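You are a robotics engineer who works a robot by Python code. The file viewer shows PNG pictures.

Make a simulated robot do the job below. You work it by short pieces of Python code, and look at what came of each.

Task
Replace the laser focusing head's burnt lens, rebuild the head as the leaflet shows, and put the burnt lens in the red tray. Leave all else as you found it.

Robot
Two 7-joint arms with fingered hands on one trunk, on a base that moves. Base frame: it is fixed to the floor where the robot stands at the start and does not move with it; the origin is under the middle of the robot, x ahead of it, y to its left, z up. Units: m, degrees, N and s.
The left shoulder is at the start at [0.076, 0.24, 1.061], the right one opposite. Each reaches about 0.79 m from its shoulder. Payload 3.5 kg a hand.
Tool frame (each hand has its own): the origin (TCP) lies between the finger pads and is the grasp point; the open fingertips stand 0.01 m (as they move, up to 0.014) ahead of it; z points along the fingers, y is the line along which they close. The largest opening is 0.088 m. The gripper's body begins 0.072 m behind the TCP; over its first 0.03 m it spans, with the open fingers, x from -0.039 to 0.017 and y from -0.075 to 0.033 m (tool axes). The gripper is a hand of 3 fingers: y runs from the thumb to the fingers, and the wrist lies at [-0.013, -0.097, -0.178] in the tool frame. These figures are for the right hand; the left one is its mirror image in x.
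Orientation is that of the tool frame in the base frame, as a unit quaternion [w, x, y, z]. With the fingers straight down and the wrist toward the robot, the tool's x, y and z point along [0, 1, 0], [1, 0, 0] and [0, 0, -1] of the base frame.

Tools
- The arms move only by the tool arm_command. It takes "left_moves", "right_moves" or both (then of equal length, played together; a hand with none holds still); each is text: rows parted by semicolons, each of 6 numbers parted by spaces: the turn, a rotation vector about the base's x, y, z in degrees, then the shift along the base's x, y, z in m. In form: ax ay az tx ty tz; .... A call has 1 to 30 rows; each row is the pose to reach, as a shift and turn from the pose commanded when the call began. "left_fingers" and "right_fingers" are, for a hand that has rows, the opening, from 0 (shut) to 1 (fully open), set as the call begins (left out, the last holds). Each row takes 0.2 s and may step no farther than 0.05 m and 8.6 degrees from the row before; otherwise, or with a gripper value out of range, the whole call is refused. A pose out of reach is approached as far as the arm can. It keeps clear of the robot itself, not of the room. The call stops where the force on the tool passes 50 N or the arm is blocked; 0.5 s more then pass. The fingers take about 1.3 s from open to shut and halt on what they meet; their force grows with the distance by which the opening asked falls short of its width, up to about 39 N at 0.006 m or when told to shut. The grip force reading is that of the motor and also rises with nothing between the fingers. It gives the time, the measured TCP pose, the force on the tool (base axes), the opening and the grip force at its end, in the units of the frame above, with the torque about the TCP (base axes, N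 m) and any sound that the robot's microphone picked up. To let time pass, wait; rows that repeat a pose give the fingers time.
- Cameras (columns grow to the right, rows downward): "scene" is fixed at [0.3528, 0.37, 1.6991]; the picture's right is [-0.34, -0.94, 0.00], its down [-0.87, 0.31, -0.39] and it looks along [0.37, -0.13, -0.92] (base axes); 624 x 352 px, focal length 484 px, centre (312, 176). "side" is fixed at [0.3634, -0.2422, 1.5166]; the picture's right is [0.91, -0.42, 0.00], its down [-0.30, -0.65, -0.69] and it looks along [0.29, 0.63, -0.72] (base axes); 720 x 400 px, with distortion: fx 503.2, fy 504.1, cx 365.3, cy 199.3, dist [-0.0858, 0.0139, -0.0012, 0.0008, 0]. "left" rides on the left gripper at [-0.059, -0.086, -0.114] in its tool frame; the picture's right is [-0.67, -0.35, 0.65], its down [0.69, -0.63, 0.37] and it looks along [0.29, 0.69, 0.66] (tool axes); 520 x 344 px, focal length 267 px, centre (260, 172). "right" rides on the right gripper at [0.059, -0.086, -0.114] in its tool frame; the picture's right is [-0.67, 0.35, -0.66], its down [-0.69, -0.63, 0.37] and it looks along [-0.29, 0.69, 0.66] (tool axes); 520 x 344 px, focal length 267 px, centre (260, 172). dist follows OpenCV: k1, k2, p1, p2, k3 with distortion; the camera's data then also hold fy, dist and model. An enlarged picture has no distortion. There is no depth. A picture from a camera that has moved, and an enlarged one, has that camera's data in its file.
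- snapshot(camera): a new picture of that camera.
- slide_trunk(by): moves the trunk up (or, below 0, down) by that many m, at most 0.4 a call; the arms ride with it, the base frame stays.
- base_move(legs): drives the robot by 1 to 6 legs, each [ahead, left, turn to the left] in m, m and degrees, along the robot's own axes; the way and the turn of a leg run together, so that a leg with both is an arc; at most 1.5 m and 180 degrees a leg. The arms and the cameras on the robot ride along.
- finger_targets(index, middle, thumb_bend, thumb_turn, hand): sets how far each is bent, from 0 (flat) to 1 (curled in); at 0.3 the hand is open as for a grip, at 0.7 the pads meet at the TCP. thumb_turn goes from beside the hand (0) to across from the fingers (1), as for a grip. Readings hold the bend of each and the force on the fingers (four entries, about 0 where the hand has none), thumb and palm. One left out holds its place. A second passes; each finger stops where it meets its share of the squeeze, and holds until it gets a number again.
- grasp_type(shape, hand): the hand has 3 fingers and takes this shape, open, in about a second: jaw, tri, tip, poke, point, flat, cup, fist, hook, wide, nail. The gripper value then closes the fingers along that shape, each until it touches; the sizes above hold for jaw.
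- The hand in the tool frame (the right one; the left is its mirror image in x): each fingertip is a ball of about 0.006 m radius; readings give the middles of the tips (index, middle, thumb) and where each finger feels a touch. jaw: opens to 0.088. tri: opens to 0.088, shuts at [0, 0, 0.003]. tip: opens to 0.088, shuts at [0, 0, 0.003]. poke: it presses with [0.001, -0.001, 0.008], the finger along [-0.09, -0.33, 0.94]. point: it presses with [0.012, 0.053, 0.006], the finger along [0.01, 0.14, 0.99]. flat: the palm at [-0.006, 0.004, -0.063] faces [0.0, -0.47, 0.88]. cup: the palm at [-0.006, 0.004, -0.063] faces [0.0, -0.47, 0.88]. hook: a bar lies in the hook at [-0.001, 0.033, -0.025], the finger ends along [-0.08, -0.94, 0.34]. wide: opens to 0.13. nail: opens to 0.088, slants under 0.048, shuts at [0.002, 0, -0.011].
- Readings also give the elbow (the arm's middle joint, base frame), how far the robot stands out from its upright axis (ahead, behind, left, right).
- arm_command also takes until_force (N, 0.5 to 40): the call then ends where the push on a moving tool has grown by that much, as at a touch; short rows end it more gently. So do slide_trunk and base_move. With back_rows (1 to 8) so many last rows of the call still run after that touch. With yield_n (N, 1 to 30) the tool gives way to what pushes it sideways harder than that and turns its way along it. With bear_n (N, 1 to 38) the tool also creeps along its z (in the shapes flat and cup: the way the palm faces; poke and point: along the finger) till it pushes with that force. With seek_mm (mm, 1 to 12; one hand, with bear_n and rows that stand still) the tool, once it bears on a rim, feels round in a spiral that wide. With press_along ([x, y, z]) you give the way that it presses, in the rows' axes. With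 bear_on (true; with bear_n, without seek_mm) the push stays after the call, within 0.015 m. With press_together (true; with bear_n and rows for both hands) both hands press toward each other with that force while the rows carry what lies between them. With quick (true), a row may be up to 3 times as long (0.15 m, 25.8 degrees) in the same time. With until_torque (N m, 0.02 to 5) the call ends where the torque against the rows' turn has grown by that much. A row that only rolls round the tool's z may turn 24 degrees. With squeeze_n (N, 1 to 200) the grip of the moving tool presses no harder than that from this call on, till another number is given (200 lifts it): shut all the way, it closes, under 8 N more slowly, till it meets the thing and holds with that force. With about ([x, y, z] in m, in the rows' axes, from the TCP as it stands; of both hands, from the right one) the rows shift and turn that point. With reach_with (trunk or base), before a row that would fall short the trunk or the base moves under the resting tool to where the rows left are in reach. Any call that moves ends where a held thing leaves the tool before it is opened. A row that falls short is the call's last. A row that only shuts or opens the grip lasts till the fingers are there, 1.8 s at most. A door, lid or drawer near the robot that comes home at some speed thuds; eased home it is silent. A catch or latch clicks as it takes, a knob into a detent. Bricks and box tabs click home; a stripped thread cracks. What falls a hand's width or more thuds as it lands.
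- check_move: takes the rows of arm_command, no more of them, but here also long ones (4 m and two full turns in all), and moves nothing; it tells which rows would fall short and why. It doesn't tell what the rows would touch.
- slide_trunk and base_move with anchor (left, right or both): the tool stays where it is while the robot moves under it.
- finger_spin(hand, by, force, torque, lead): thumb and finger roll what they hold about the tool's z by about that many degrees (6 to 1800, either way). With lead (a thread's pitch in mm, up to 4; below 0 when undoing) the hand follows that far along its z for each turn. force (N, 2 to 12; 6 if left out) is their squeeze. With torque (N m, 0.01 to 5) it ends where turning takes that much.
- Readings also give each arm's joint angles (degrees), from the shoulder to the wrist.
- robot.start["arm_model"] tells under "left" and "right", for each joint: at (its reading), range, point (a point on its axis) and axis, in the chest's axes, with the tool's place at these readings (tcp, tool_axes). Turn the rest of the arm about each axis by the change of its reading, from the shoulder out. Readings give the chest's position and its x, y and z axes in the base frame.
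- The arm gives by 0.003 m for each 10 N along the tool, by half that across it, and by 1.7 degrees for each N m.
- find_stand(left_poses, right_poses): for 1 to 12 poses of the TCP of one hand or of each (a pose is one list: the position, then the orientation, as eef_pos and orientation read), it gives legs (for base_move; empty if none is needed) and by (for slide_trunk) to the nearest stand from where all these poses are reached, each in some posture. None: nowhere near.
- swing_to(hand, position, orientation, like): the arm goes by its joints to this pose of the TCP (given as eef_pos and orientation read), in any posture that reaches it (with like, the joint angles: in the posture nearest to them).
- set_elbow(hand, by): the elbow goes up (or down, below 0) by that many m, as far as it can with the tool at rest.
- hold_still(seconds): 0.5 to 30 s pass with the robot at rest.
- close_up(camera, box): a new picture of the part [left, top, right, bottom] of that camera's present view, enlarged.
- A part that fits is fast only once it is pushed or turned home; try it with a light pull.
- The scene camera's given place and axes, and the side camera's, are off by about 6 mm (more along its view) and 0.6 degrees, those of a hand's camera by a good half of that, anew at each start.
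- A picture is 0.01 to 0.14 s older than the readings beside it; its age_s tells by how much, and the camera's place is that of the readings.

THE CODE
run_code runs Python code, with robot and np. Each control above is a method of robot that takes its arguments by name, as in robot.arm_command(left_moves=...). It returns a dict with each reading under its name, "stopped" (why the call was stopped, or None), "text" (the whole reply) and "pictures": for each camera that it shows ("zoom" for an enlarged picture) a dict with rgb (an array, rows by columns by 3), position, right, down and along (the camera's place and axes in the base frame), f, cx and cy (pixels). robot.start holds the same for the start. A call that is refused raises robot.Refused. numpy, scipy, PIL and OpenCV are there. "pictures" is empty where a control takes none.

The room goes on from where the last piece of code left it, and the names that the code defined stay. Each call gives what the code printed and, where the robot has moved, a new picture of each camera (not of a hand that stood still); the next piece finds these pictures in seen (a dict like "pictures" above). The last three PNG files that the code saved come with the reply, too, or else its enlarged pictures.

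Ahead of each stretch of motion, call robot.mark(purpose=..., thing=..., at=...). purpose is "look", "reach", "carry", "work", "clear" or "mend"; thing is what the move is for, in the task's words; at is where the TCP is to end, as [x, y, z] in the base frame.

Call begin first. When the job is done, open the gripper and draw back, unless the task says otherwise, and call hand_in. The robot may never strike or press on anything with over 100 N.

Request:
begin()

```text
The code runs in /workdir/runs/start0.
time_s: 0.0
left_eef_pos: [0.3883, 0.4074, 1.0127]
left_orientation: [0.0, 0.708, 0.707, 0.0]
left_ft_force: [-0.4, -0.5, 0.1]
left_moment: [-0.01, 0.0, 0.01]
left_opening: 0.0877
left_grasp_force: 0.1
left_shape: jaw
left_bend: [0.3, 0.3, 0.3, 0.97]
left_finger forces: [0.0, 0.0, 0.1, 0.1, 0.0, 0.0]
left_fingertips: [[-0.0048, 0.0491, 0.0017], [0.009, 0.0497, 0.0036], [-0.0005, -0.0495, 0.0012]]
left_joint angles: [-17.0, 84.7, 61.3, 129.1, 119.5, -101.3, 62.9]
left_elbow: [0.0632, 0.5408, 1.0601]
right_eef_pos: [0.4714, 0.0173, 0.964]
right_orientation: [0.0, 0.707, 0.707, -0.001]
right_ft_force: [0.9, -0.5, 1.1]
right_moment: [0.01, 0.02, 0.02]
right_opening: 0.0874
right_grasp_force: 0.1
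right_shape: jaw
right_bend: [0.3, 0.3, 0.3, 0.97]
right_finger forces: [0.0, 0.0, 0.0, 0.0, 0.0, 0.0]
right_fingertips: [[0.005, 0.0493, 0.0014], [-0.009, 0.0502, 0.0023], [-0.0001, -0.0503, 0.0009]]
right_joint angles: [127.9, 41.6, -90.9, 115.8, -133.4, 94.4, -103.3]
right_elbow: [0.3689, -0.2727, 1.2196]
trunk travel left (down, up): [-0.15, 0.305]
robot x, y, heading: [0.003, -0.0032, -0.1]
stands out: [0.537, 0.234, 0.609, 0.335]
chest position: [0.0458, 0.0012, 1.0673]
chest axes: [[0.9696, -0.0004, -0.2448], [0.0, 1.0, -0.0016], [0.2448, 0.0015, 0.9696]]
at 0 s; pictures: scene, right, left, side
```

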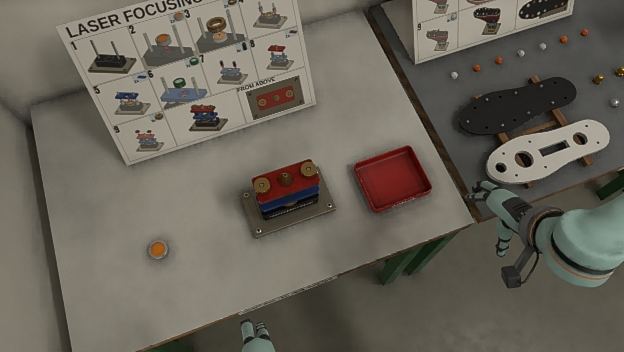

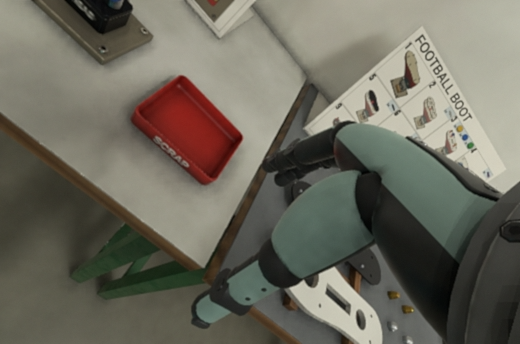

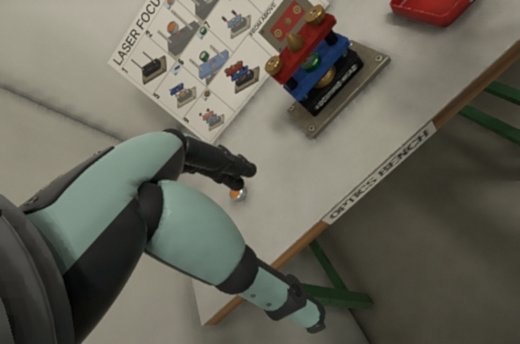

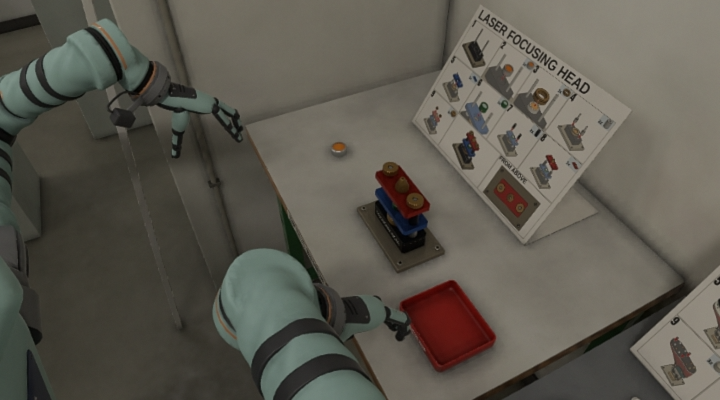

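```python
from PIL import Image
import cv2, json
print(robot.start.keys())
for k,v in robot.start['pictures'].items():
    print(k,{a:b for a,b in v.items() if a!='rgb'})
def cu(cam,box,name=None):
    r=robot.close_up(camera=cam,box=box)
    p=r['pictures']['zoom']
    if name: Image.fromarray(p['rgb']).save(name+'.png')
    return p
a=cu('scene',[55,0,325,170],'a'); print(a['rgb'].shape,{k:v for k,v in a.items() if k!='rgb'})
b=cu('side',[405,0,645,250],'b')
c=cu('scene',[230,145,350,245],'c')
```

```text
dict_keys(['stopped', 'text', 'time_s', 'left_eef_pos', 'left_orientation', 'left_ft_force', 'left_moment', 'left_opening', 'left_grasp_force', 'left_shape', 'left_bend', 'left_finger forces', 'left_fingertips', 'left_joint angles', 'left_elbow', 'right_eef_pos', 'right_orientation', 'right_ft_force', 'right_moment', 'right_opening', 'right_grasp_force', 'right_shape', 'right_bend', 'right_finger forces', 'right_fingertips', 'right_joint angles', 'right_elbow', 'trunk travel left (down, up)', 'robot x, y, heading', 'stands out', 'chest position', 'chest axes', 'pictures', 'arm_model'])
scene {'position': array([0.3528, 0.37  , 1.6991]), 'right': array([-0.3416, -0.9398,  0.    ]), 'down': array([-0.8653,  0.3145, -0.3903]), 'along': array([ 0.3668, -0.1333, -0.9207]), 'f': 483.6, 'cx': 312.0, 'cy': 176.0, 'age_s': 0.057}
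right {'position': array([0.3864, 0.0765, 1.0772]), 'right': array([ 0.3497, -0.6695,  0.6553]), 'down': array([-0.6304, -0.6856, -0.364 ]), 'along': array([ 0.693 , -0.2858, -0.6619]), 'f': 266.8, 'cx': 260.0, 'cy': 172.0, 'age_s': 0.04}
left {'position': array([0.3017, 0.347 , 1.1271]), 'right': array([-0.3478, -0.6707, -0.6551]), 'down': array([-0.6297,  0.6848, -0.3669]), 'along': array([ 0.6946,  0.2849, -0.6605]), 'f': 266.8, 'cx': 260.0, 'cy': 172.0, 'age_s': 0.054}
side {'position': array([ 0.3634, -0.2422,  1.5166]), 'right': array([ 0.9086, -0.4177,  0.    ]), 'down': array([-0.3004, -0.6533, -0.695 ]), 'along': array([ 0.2903,  0.6315, -0.719 ]), 'f': 503.2, 'cx': 365.3, 'cy': 199.3, 'fy': 504.1, 'dist': array([-0.0858,  0.0139, -0.0012,  0.0008,  0.    ]), 'model': 'radial', 'age_s': 0.055}
(352, 624, 3) {'position': array([0.3528, 0.37  , 1.6991]), 'right': array([-0.3416, -0.9398,  0.    ]), 'down': array([-0.8653,  0.3145, -0.3903]), 'along': array([ 0.3668, -0.1333, -0.9207]), 'f': 1001.2, 'cx': 564.6, 'cy': 364.4, 'age_s': 0.057}
at 0 s; pictures: a.png, b.png, c.png
```

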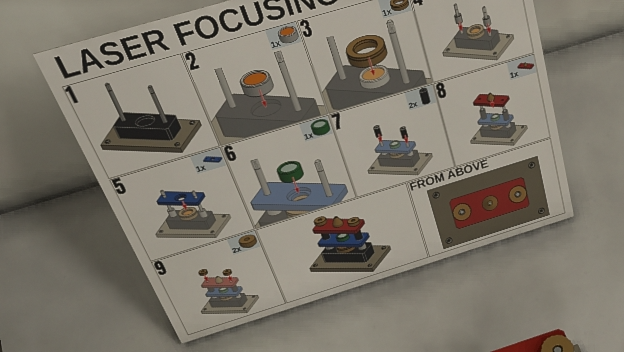

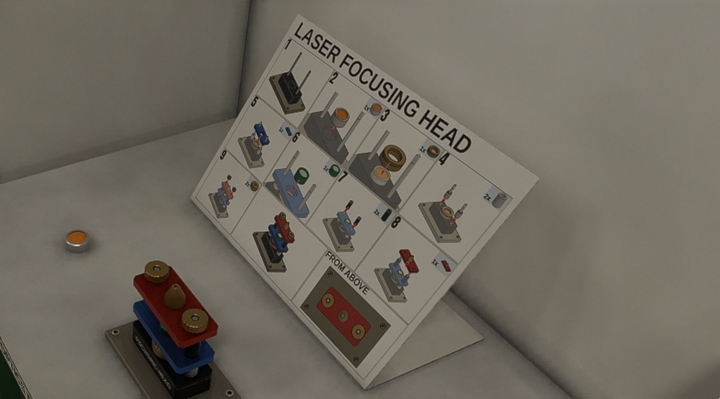

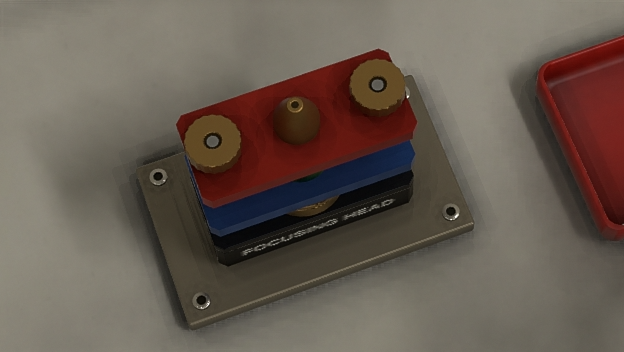

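```python
a=cu('scene',[60,15,180,100],'a')
b=cu('scene',[140,0,260,70],'b')
c=cu('scene',[210,0,320,70],'c')
```

```text
at 0 s; pictures: a.png, b.png, c.png
```

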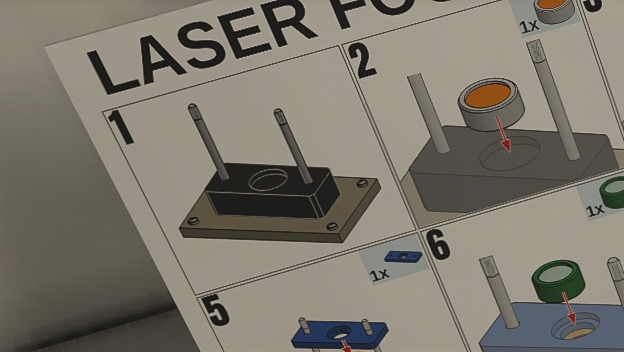

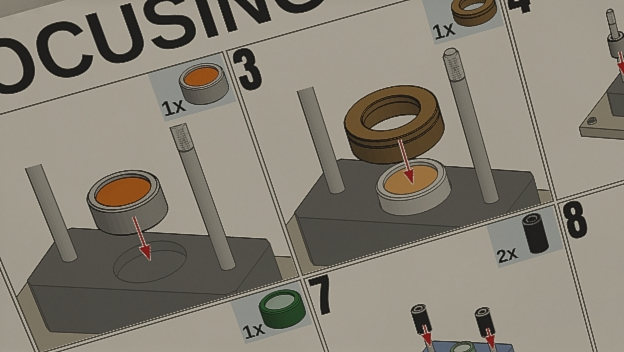

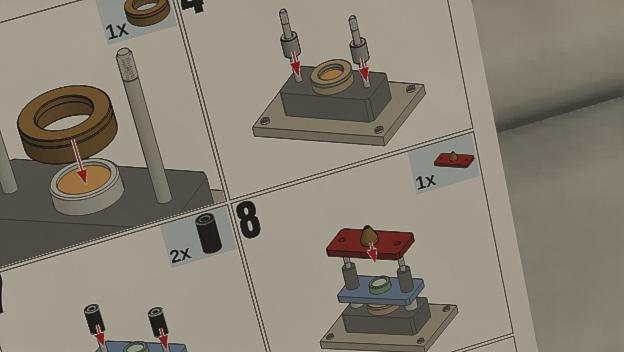

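```python
a=cu('scene',[95,70,205,135],'a')
b=cu('scene',[195,35,305,100],'b')
c=cu('scene',[120,95,245,165],'c')
```

```text
at 0 s; pictures: a.png, b.png, c.png
```

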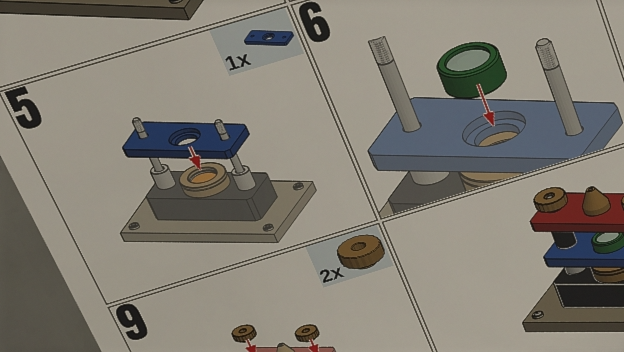

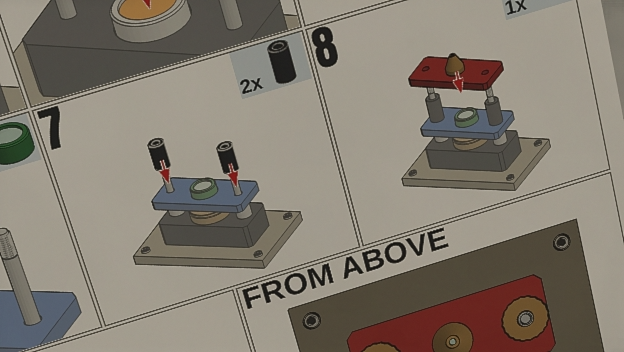

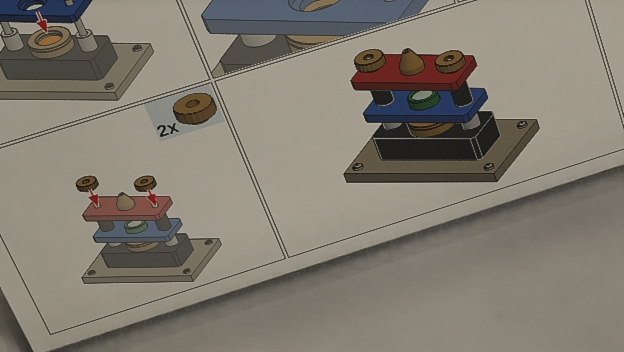

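```python
a=cu('side',[480,50,620,160],'a')
b=cu('side',[340,150,460,280],'b')
c=cu('left',[250,0,400,140],'c')
```

```text
at 0 s; pictures: a.png, b.png, c.png
```

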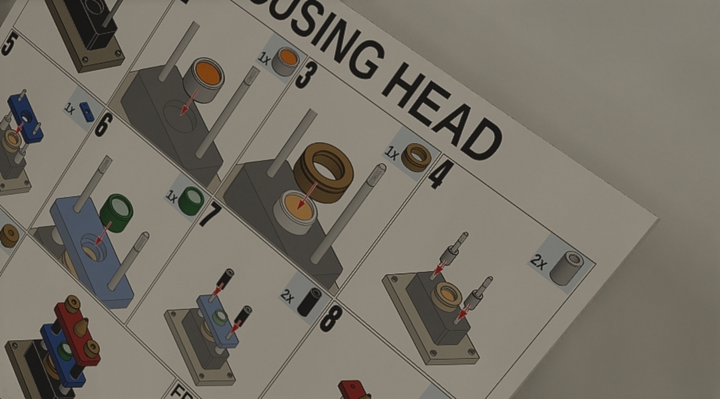

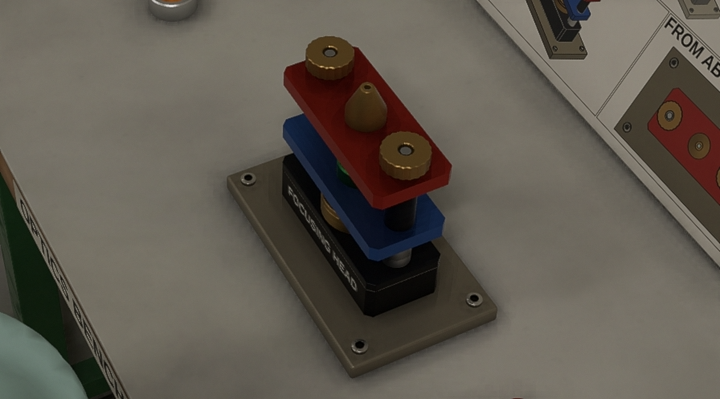

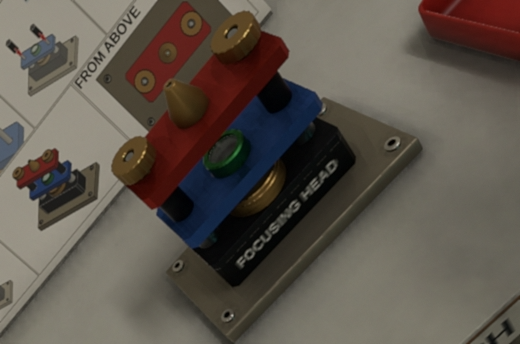

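```python
from scipy.spatial.transform import Rotation as R
from scipy.optimize import least_squares
np.set_printoptions(precision=4,suppress=True,linewidth=160)
def ray(p,u,v):
    if 'dist' in p and p.get('dist') is not None and np.any(p['dist']):
        K=np.array([[p['f'],0,p['cx']],[0,p.get('fy',p['f']),p['cy']],[0,0,1]])
        x,y=cv2.undistortPoints(np.array([[[u,v]]],float),K,np.array(p['dist']))[0,0]
    else:
        x=(u-p['cx'])/p['f']; y=(v-p['cy'])/p.get('fy',p['f'])
    d=p['along']+x*p['right']+y*p['down']
    return np.array(p['position']),d/np.linalg.norm(d)
def proj(p,X):
    d=np.atleast_2d(X)-p['position']
    x=d@p['right']/(d@p['along']); y=d@p['down']/(d@p['along'])
    if 'dist' in p and p.get('dist') is not None and np.any(p['dist']):
        k1,k2,p1,p2,k3=p['dist']; r2=x*x+y*y; s=1+k1*r2+k2*r2*r2+k3*r2**3
        x,y=x*s+2*p1*x*y+p2*(r2+2*x*x), y*s+p1*(r2+2*y*y)+2*p2*x*y
    o=np.stack([p['cx']+p['f']*x,p['cy']+p.get('fy',p['f'])*y],-1)
    return o[0] if np.ndim(X)==1 else o
def onz(p,u,v,z):
    o,d=ray(p,u,v); return o+d*(z-o[2])/d[2]
def tri(obs):
    A=np.zeros((3,3));b=np.zeros(3);rs=[ray(*o) for o in obs]
    for o,d in rs:
        M=np.eye(3)-np.outer(d,d);A+=M;b+=M@o
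    X=np.linalg.solve(A,b)
    return X,[round(float(np.linalg.norm(np.cross(X-o,d))),4) for o,d in rs]
def big(p,name,s=2):
    im=Image.fromarray(p['rgb']); im=im.resize((im.width*s,im.height*s),Image.LANCZOS); im.save(name+'.png')
S0=cu('scene',[236,154,340,240]); D0=cu('side',[352,156,452,276]); L0=cu('left',[255,0,395,140])
for p,n in ((S0,'a'),(D0,'b'),(L0,'c')):
    big(p,n); print(p['f'],p['cx'],p['cy'],p['rgb'].shape)
print(robot.start['arm_model'])
```

```text
1979.2 410.2 90.0 (352, 624, 3)
1667.7 237.8 143.4 (399, 720, 3)
655.7 100.3 422.6 (344, 520, 3)
{'left': {'at': [-17.04, 84.72, 61.26, 129.1, 119.5, -101.32, 62.95], 'range': [[-66.0, 170.0], [-23.0, 147.0], [-147.0, 147.0], [2.0, 144.0], [-164.0, 164.0], [-164.0, 164.0], [-172.0, 172.0]], 'point': [[0.0364, 0.1713, 0.0009], [0.0305, 0.2385, 0.0018], [0.0204, 0.328, -0.005], [0.0168, 0.5407, -0.0003], [0.0828, 0.5175, 0.0654], [0.2013, 0.4159, 0.1812], [0.2443, 0.416, 0.1468]], 'axis': [[0.0013, -0.9549, -0.297], [0.957, 0.0874, -0.2768], [0.1121, -0.9909, 0.0748], [0.7103, 0.0273, -0.7034], [-0.61, 0.5225, -0.5958], [-0.8727, -0.3925, -0.2903], [-0.7805, -0.0013, 0.6251]], 'slides': [False, False, False, False, False, False, False], 'tcp': [0.3392, 0.4035, 0.0328], 'tool_axes': [[0.0006, 1.0, 0.0028], [0.969, -0.0013, 0.2471], [0.2471, 0.0025, -0.969]]}, 'right': {'at': [127.94, 41.62, -90.85, 115.79, -133.45, 94.36, -103.26], 'range': [[-66.0, 170.0], [-23.0, 147.0], [-147.0, 147.0], [2.0, 144.0], [-164.0, 164.0], [-164.0, 164.0], [-172.0, 172.0]], 'point': [[0.0365, -0.1747, 0.0003], [0.0521, -0.2326, 0.031], [0.1168, -0.2534, 0.0905], [0.2775, -0.2748, 0.2284], [0.2994, -0.1822, 0.216], [0.2975, 0.0021, 0.1542], [0.3404, 0.0022, 0.1198]], 'axis': [[-0.0006, -0.9558, 0.2941], [0.6173, -0.2317, -0.7519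], [0.7161, -0.2304, 0.6589], [-0.6123, 0.2457, 0.7515], [-0.0098, 0.9481, -0.318], [-0.1373, 0.2008, -0.97], [0.7801, 0.0019, -0.6256]], 'slides': [False, False, False, False, False, False, False], 'tcp': [0.4352, 0.0152, 0.0058], 'tool_axes': [[-0.0006, 1.0, 0.0024], [0.9691, -0.0001, 0.2465], [0.2465, 0.0025, -0.9691]]}}
at 0 s; pictures: a.png, b.png, c.png
```

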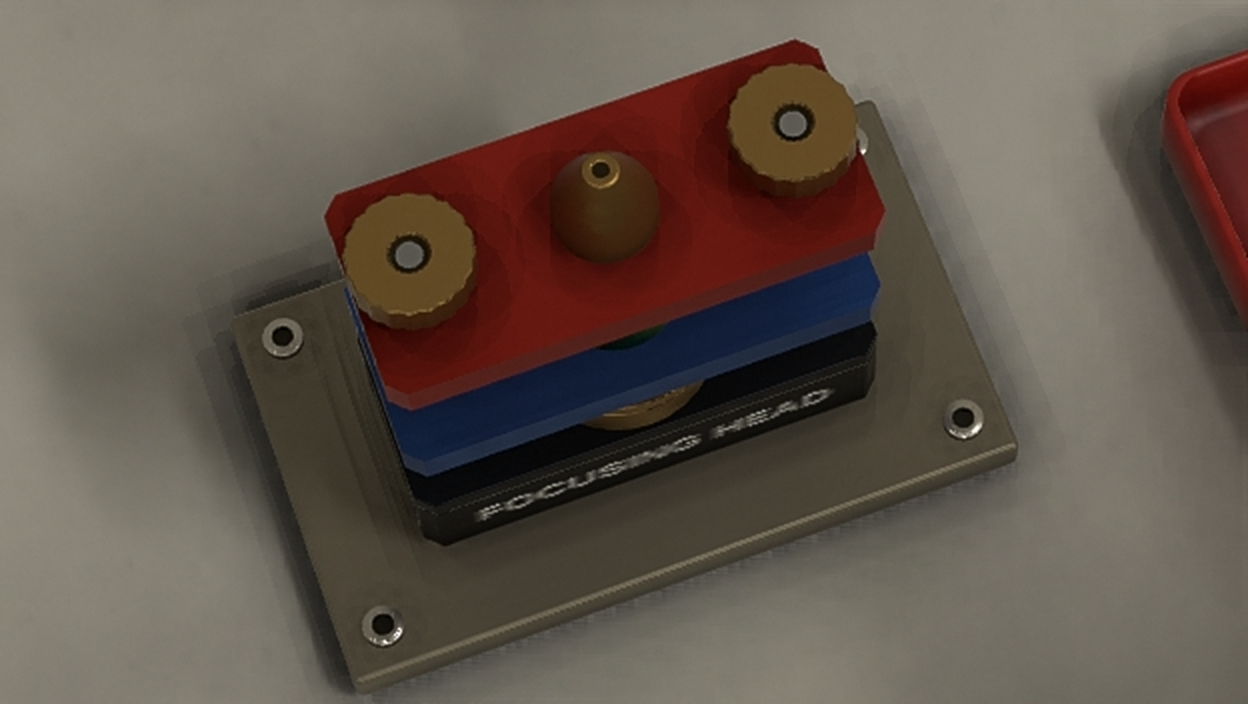

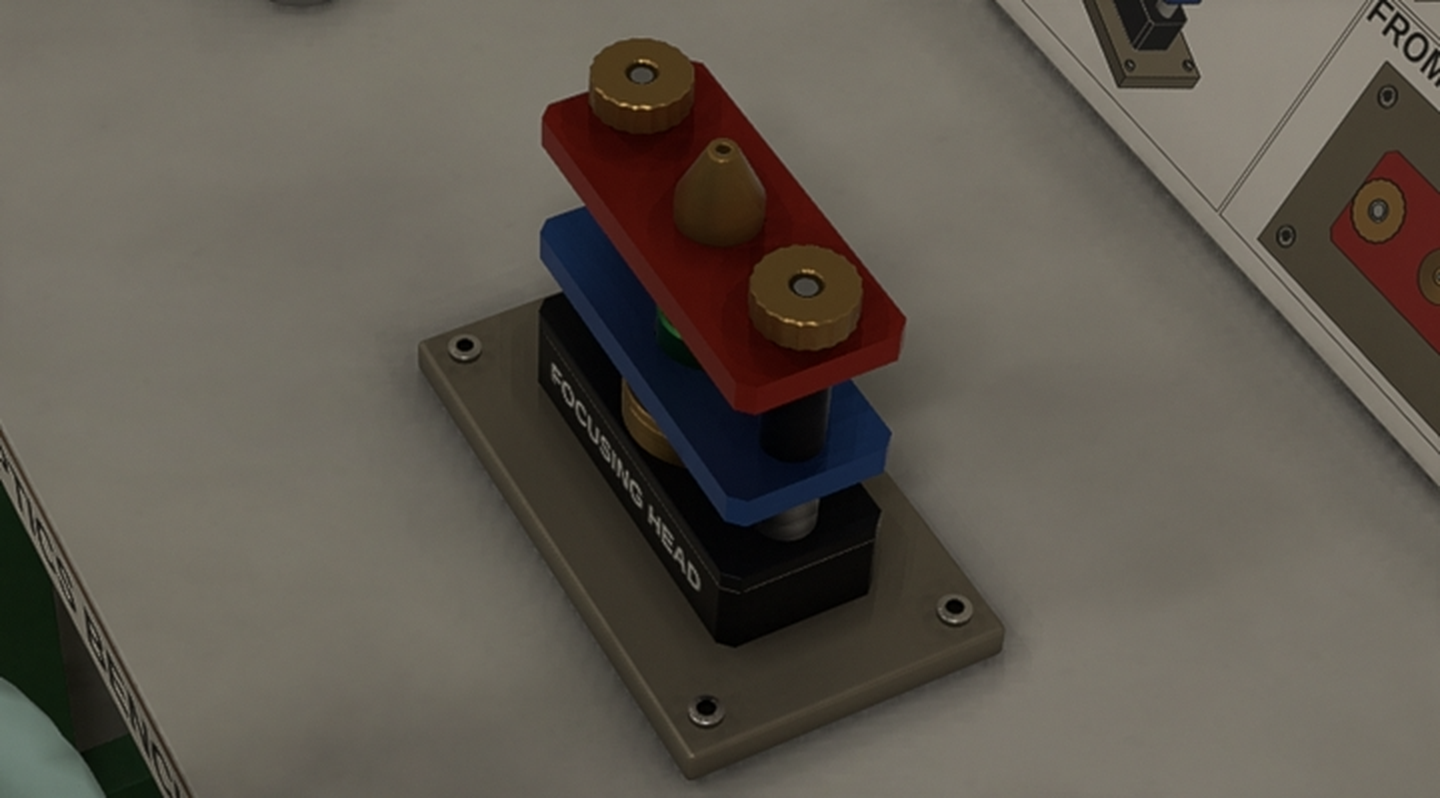

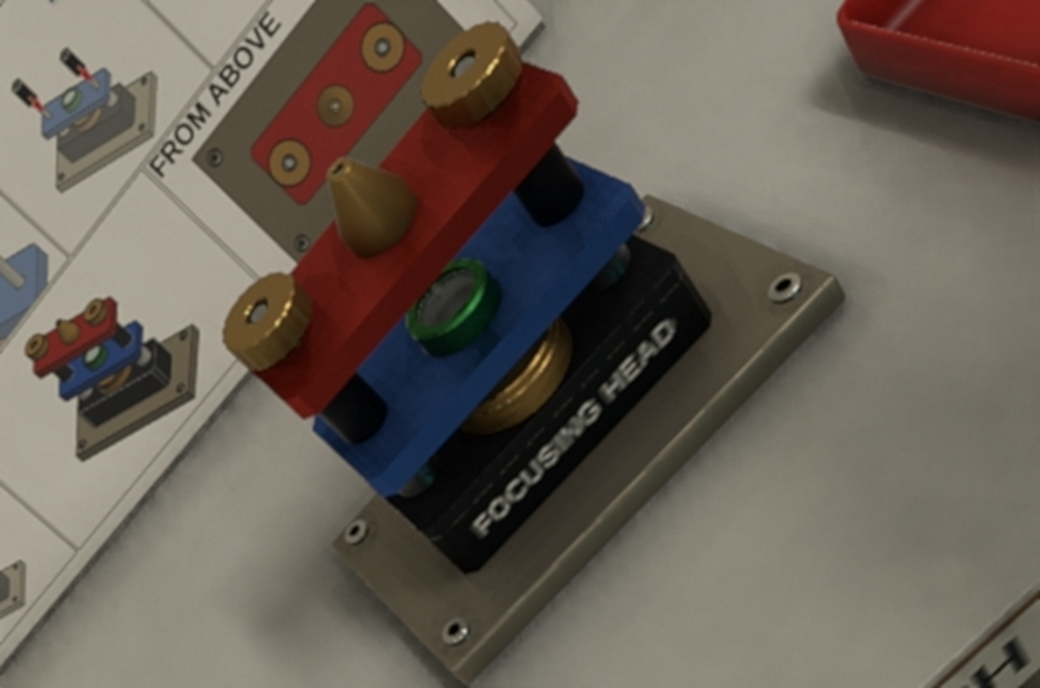

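```python
pts={
'studL':((409,255),(642,74),(259,314)),
'studR':((793,123),(806,286),(464,66)),
'nozzle':((601,169),(723,149),(339,167)),
'scrFL':((383,624),(464,346),(455,630)),
'scrFR':((963,417),(706,709),(785,286)),
'scrBL':((282,336),None,(356,530)),
'scrBR':(None,(954,607),(644,214)),
}
for k,(s,d,l) in pts.items():
    ob=[(p,q[0]/2,q[1]/2) for p,q in ((S0,s),(D0,d),(L0,l)) if q]
    print(k,*tri(ob), '| s+d',tri(ob[:2])[0], '| last2',tri(ob[-2:])[0])
S1=cu('scene',[110,220,214,279]); D1=cu('side',[280,115,400,182]); L1=cu('left',[195,160,282,218])
for p,n in ((S1,'a'),(D1,'b'),(L1,'c')):
    big(p,n); print(p['f'],p['cx'],p['cy'],p['rgb'].shape)
```

```text
studL [0.6809 0.342  0.9096] [0.0028, 0.0022, 0.0044] | s+d [0.6819 0.3447 0.9094] | last2 [0.6793 0.3395 0.9113]
studR [0.6818 0.2536 0.9105] [0.0032, 0.0022, 0.0043] | s+d [0.6836 0.2564 0.9091] | last2 [0.6809 0.2513 0.912 ]
nozzle [0.6812 0.2973 0.9207] [0.0032, 0.0019, 0.0045] | s+d [0.6826 0.3003 0.9196] | last2 [0.6797 0.2948 0.9223]
scrFL [0.6417 0.3717 0.7913] [0.0038, 0.0019, 0.0054] | s+d [0.6432 0.3755 0.7895] | last2 [0.6389 0.3679 0.795 ]
scrFR [0.6435 0.2231 0.7929] [0.0045, 0.0023, 0.0052] | s+d [0.6462 0.2268 0.7885] | last2 [0.6422 0.2201 0.7954]
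scrBL [0.7226 0.3726 0.7868] [0.0042, 0.0042] | s+d [0.7226 0.3726 0.7868] | last2 [0.7226 0.3726 0.7868]
scrBR [0.7188 0.2207 0.7969] [0.0037, 0.0037] | s+d [0.7188 0.2207 0.7969] | last2 [0.7188 0.2207 0.7969]
2884.9 1206.9 -262.5 (352, 624, 3)
2981.2 510.9 500.7 (399, 720, 3)
1582.6 387.5 71.2 (344, 520, 3)
at 0 s; pictures: a.png, b.png, c.png
```

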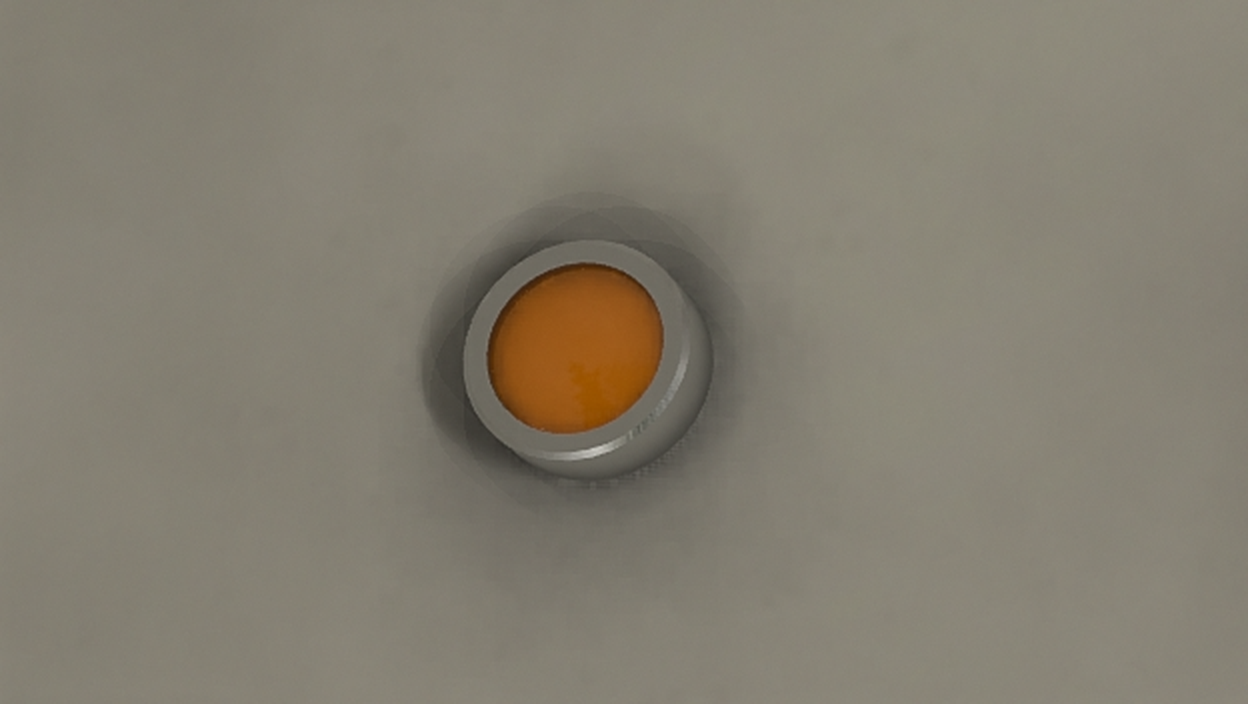

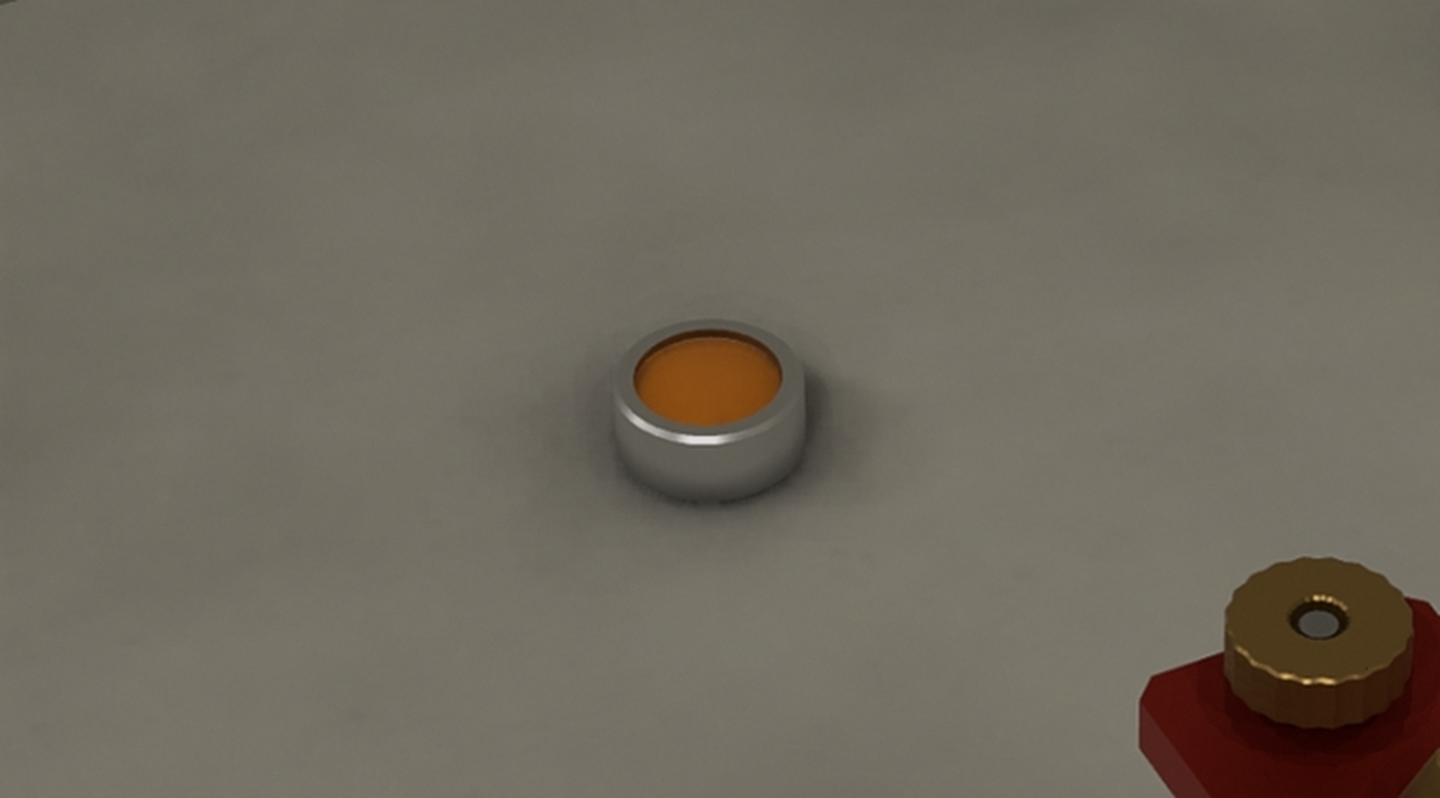

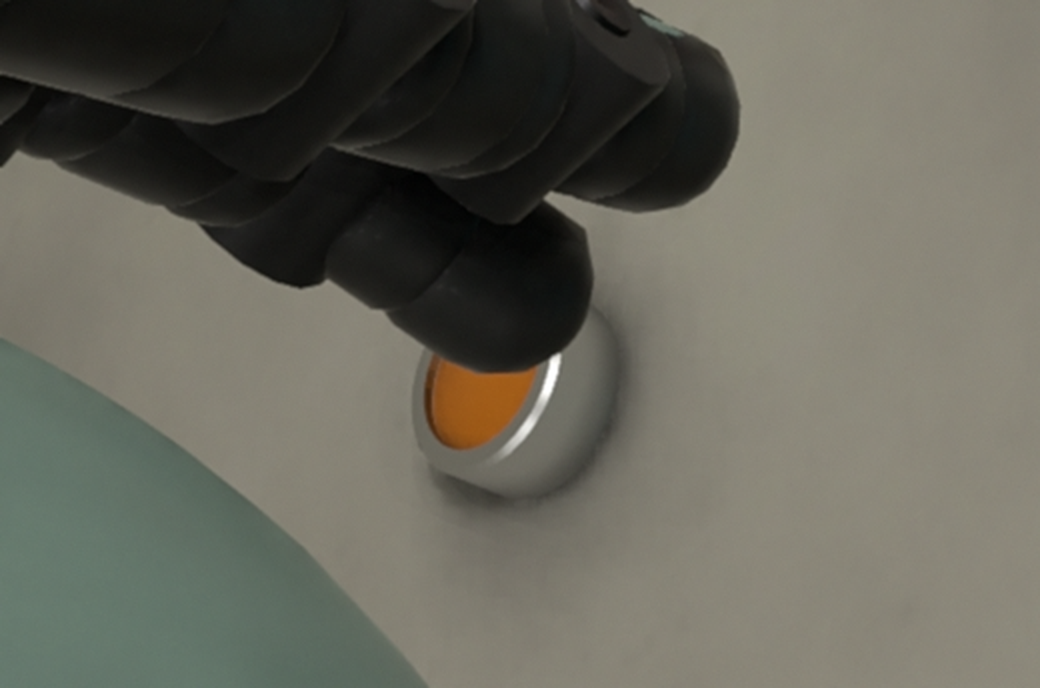

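```python
def Rq(q): return R.from_quat([q[1],q[2],q[3],q[0]])
def tips(r,h):
    return np.array(r[h+'_eef_pos'])+Rq(r[h+'_orientation']).apply(np.array(r[h+'_fingertips']))
st=robot.start
TL,TR=tips(st,'left'),tips(st,'right')
print(TL,TR)
def draw(p,P,name,s=2,rad=0.006,col=(0,255,0)):
    im=np.array(Image.fromarray(p['rgb']).resize((p['rgb'].shape[1]*s,p['rgb'].shape[0]*s),Image.LANCZOS))
    for X in P:
        u=proj(p,X)*s; d=(X-p['position'])@p['along']
        if d>0 and np.all(np.abs(u)<1e4):
            cv2.circle(im,(int(u[0]),int(u[1])),max(1,int(rad*p['f']*s/d)),col,1); cv2.circle(im,(int(u[0]),int(u[1])),2,col,-1)
    Image.fromarray(im).save(name+'.png')
Sa=cu('scene',[205,293,309,352]); Sb=cu('scene',[440,172,580,262]); Da=cu('side',[150,100,270,167])
draw(Sa,TL,'a');draw(Sb,TR,'b');draw(Da,TL,'c')
for p,T in ((Sa,TL),(Sb,TR),(Da,TL)): print(proj(p,T)*2)
print('lens',tri([(S1,576/2,348/2),(D1,708/2,377/2)]))
```

```text
[[0.4374 0.4025 1.011 ]
 [0.438  0.4163 1.0091]
 [0.3388 0.407  1.0115]] [[0.5207 0.0223 0.9625]
 [0.5216 0.0083 0.9616]
 [0.4211 0.0172 0.9632]]
[[ 760.4903  400.7457]
 [ 645.44    440.0866]
 [1002.7191 1309.3001]]
[[371.5246 189.2685]
 [428.1839 165.4808]
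 [630.4001 622.4283]]
[[1059.963   493.2077]
 [1041.1347  444.467 ]
 [ 310.965   671.2943]]
lens (array([0.6714, 0.5679, 0.7916]), [0.0006, 0.0006])
at 0 s; pictures: a.png, b.png, c.png
```

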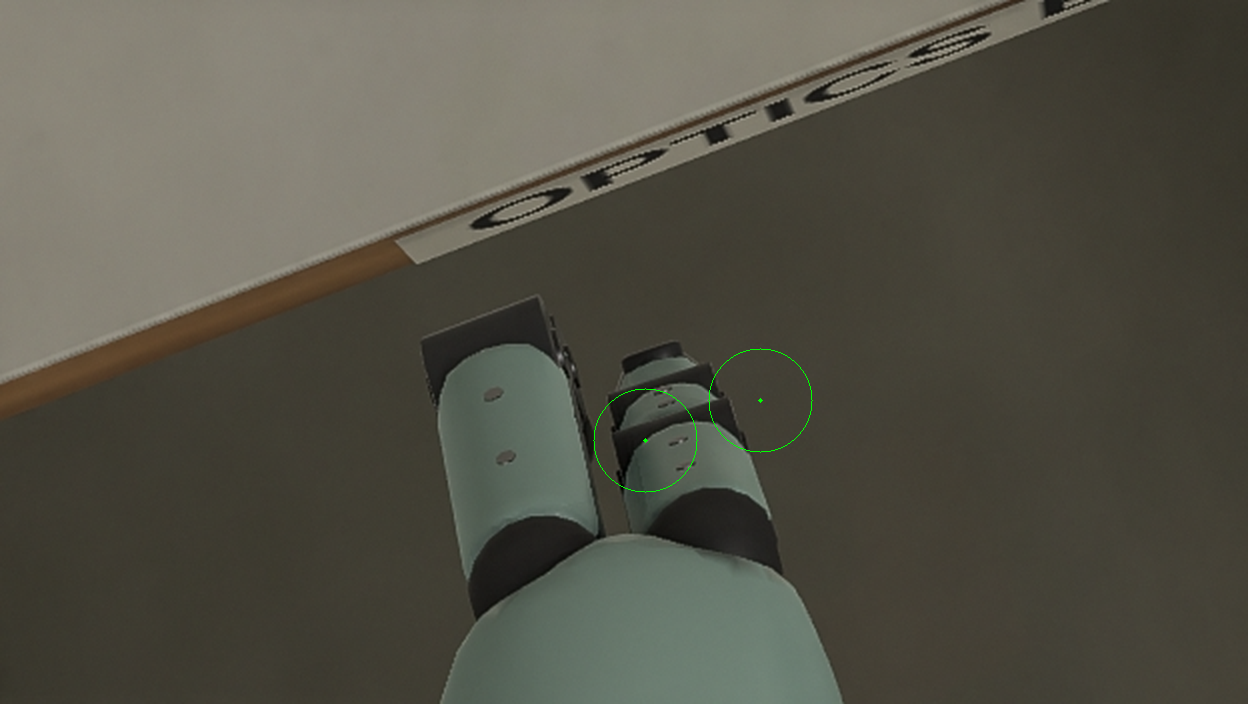

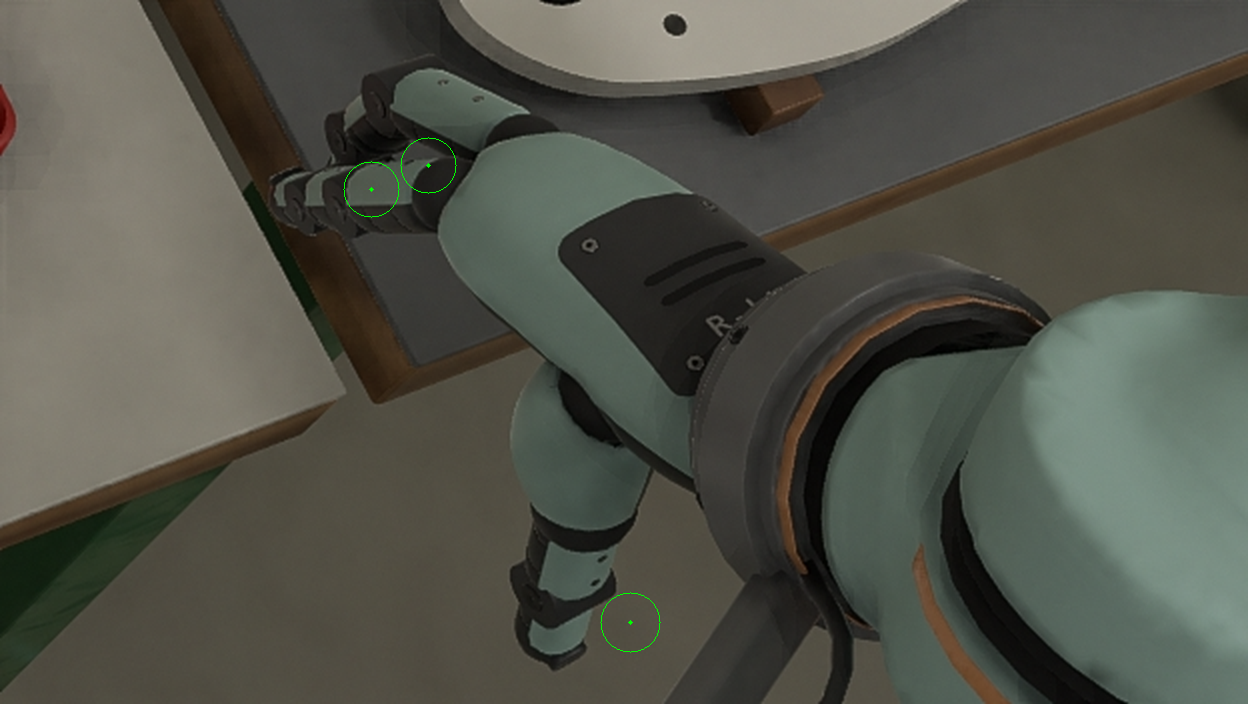

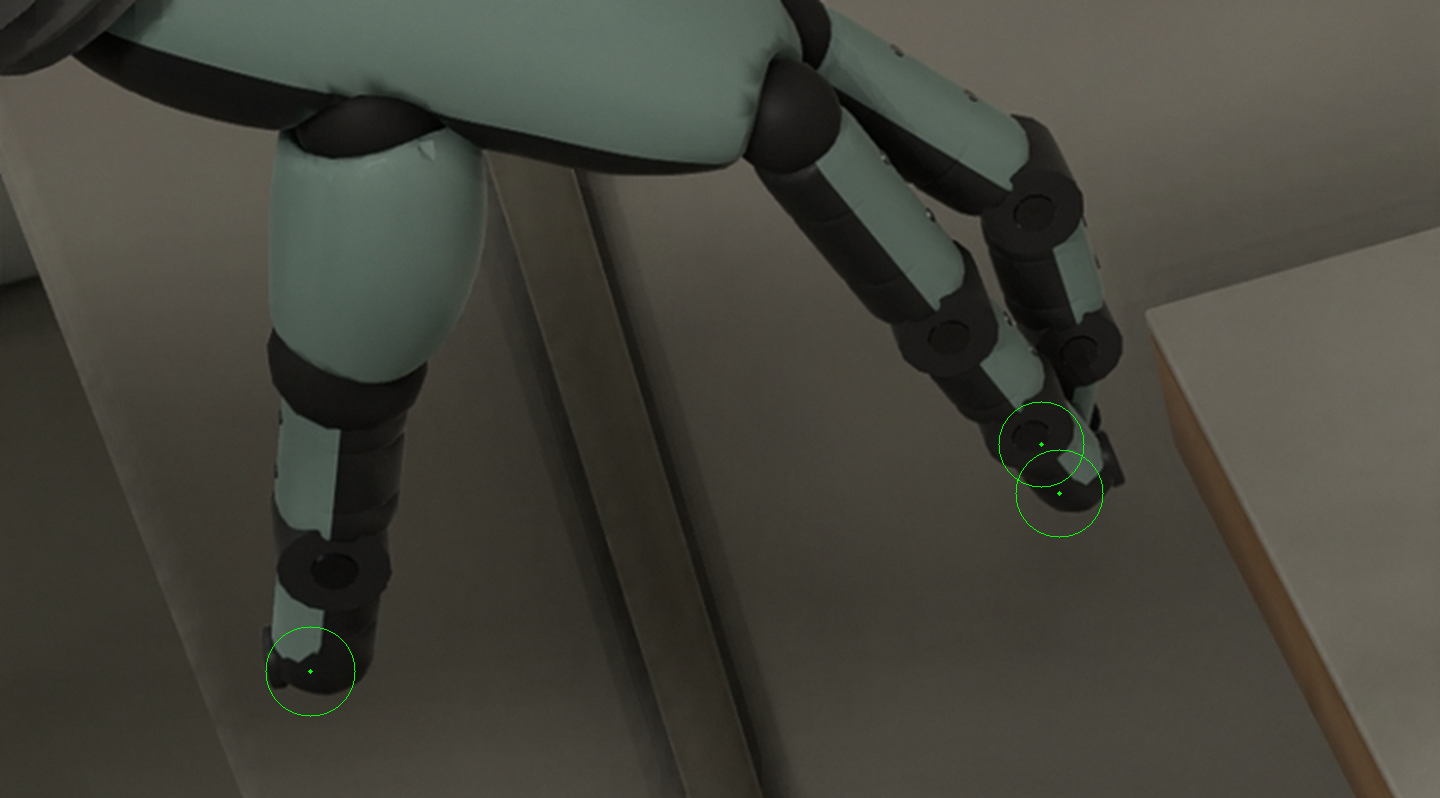

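```python
La=cu('left',[190,140,290,206]); Lb=cu('left',[265,278,365,344]); Db=cu('side',[345,285,465,352])
draw(La,TL,'a');draw(Lb,TL,'b');draw(Db,TR,'c')
for p,T in ((La,TL),(Lb,TL),(Db,TR)): print(proj(p,T)*2)
```

```text
[[ 603.4626  261.9574]
 [ 488.4404  404.7893]
 [1254.2013 1733.0976]]
[[ -176.5374 -1172.4426]
 [ -291.5596 -1029.6107]
 [  474.2013   298.6976]]
[[ 563.0879  582.3978]
 [ 631.8987  695.3796]
 [-313.9647 1003.5839]]
at 0 s; pictures: a.png, b.png, c.png
```

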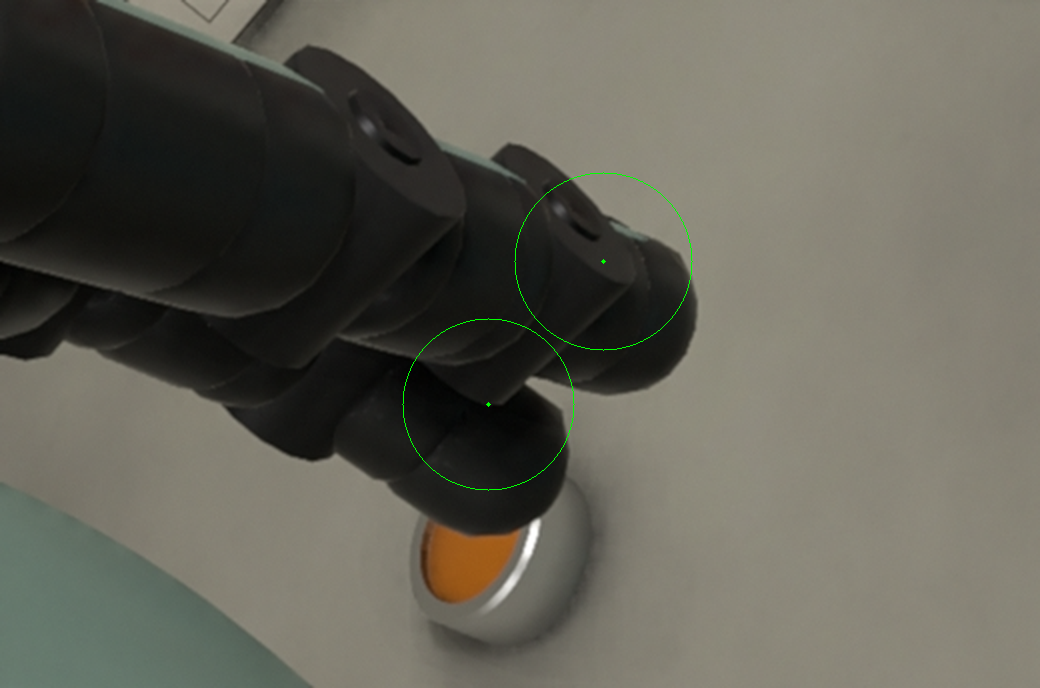

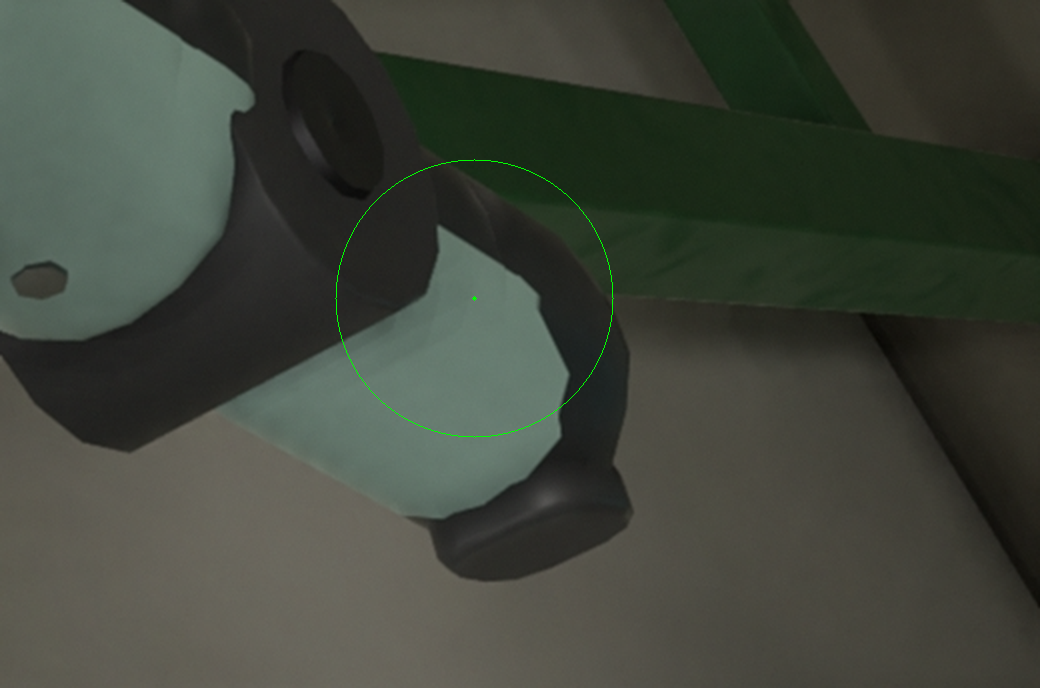

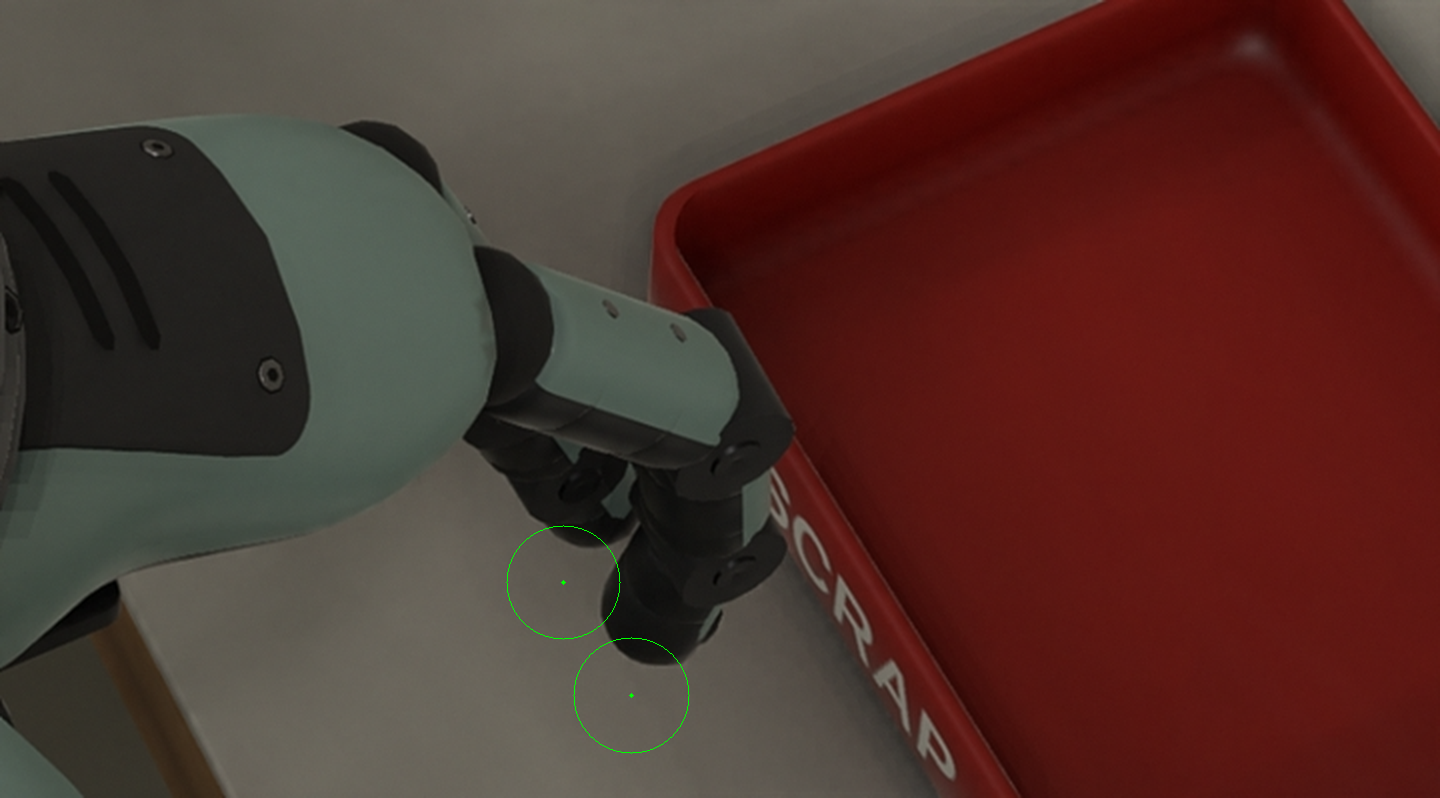

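```python
Ra=cu('right',[235,135,335,201]); Rb=cu('right',[155,275,255,341]); R0=cu('right',[50,0,170,80])
draw(Ra,TR,'a');draw(Rb,TR,'b');big(R0,'c')
for p,T in ((Ra,TR),(Rb,TR)): print(proj(p,T)*2)
```

```text
[[ 381.9215  298.9765]
 [ 511.8655  438.2024]
 [-285.2946 1822.0427]]
[[ 1213.9215 -1157.0235]
 [ 1343.8655 -1017.7976]
 [  546.7054   366.0427]]
at 0 s; pictures: a.png, b.png, c.png
```

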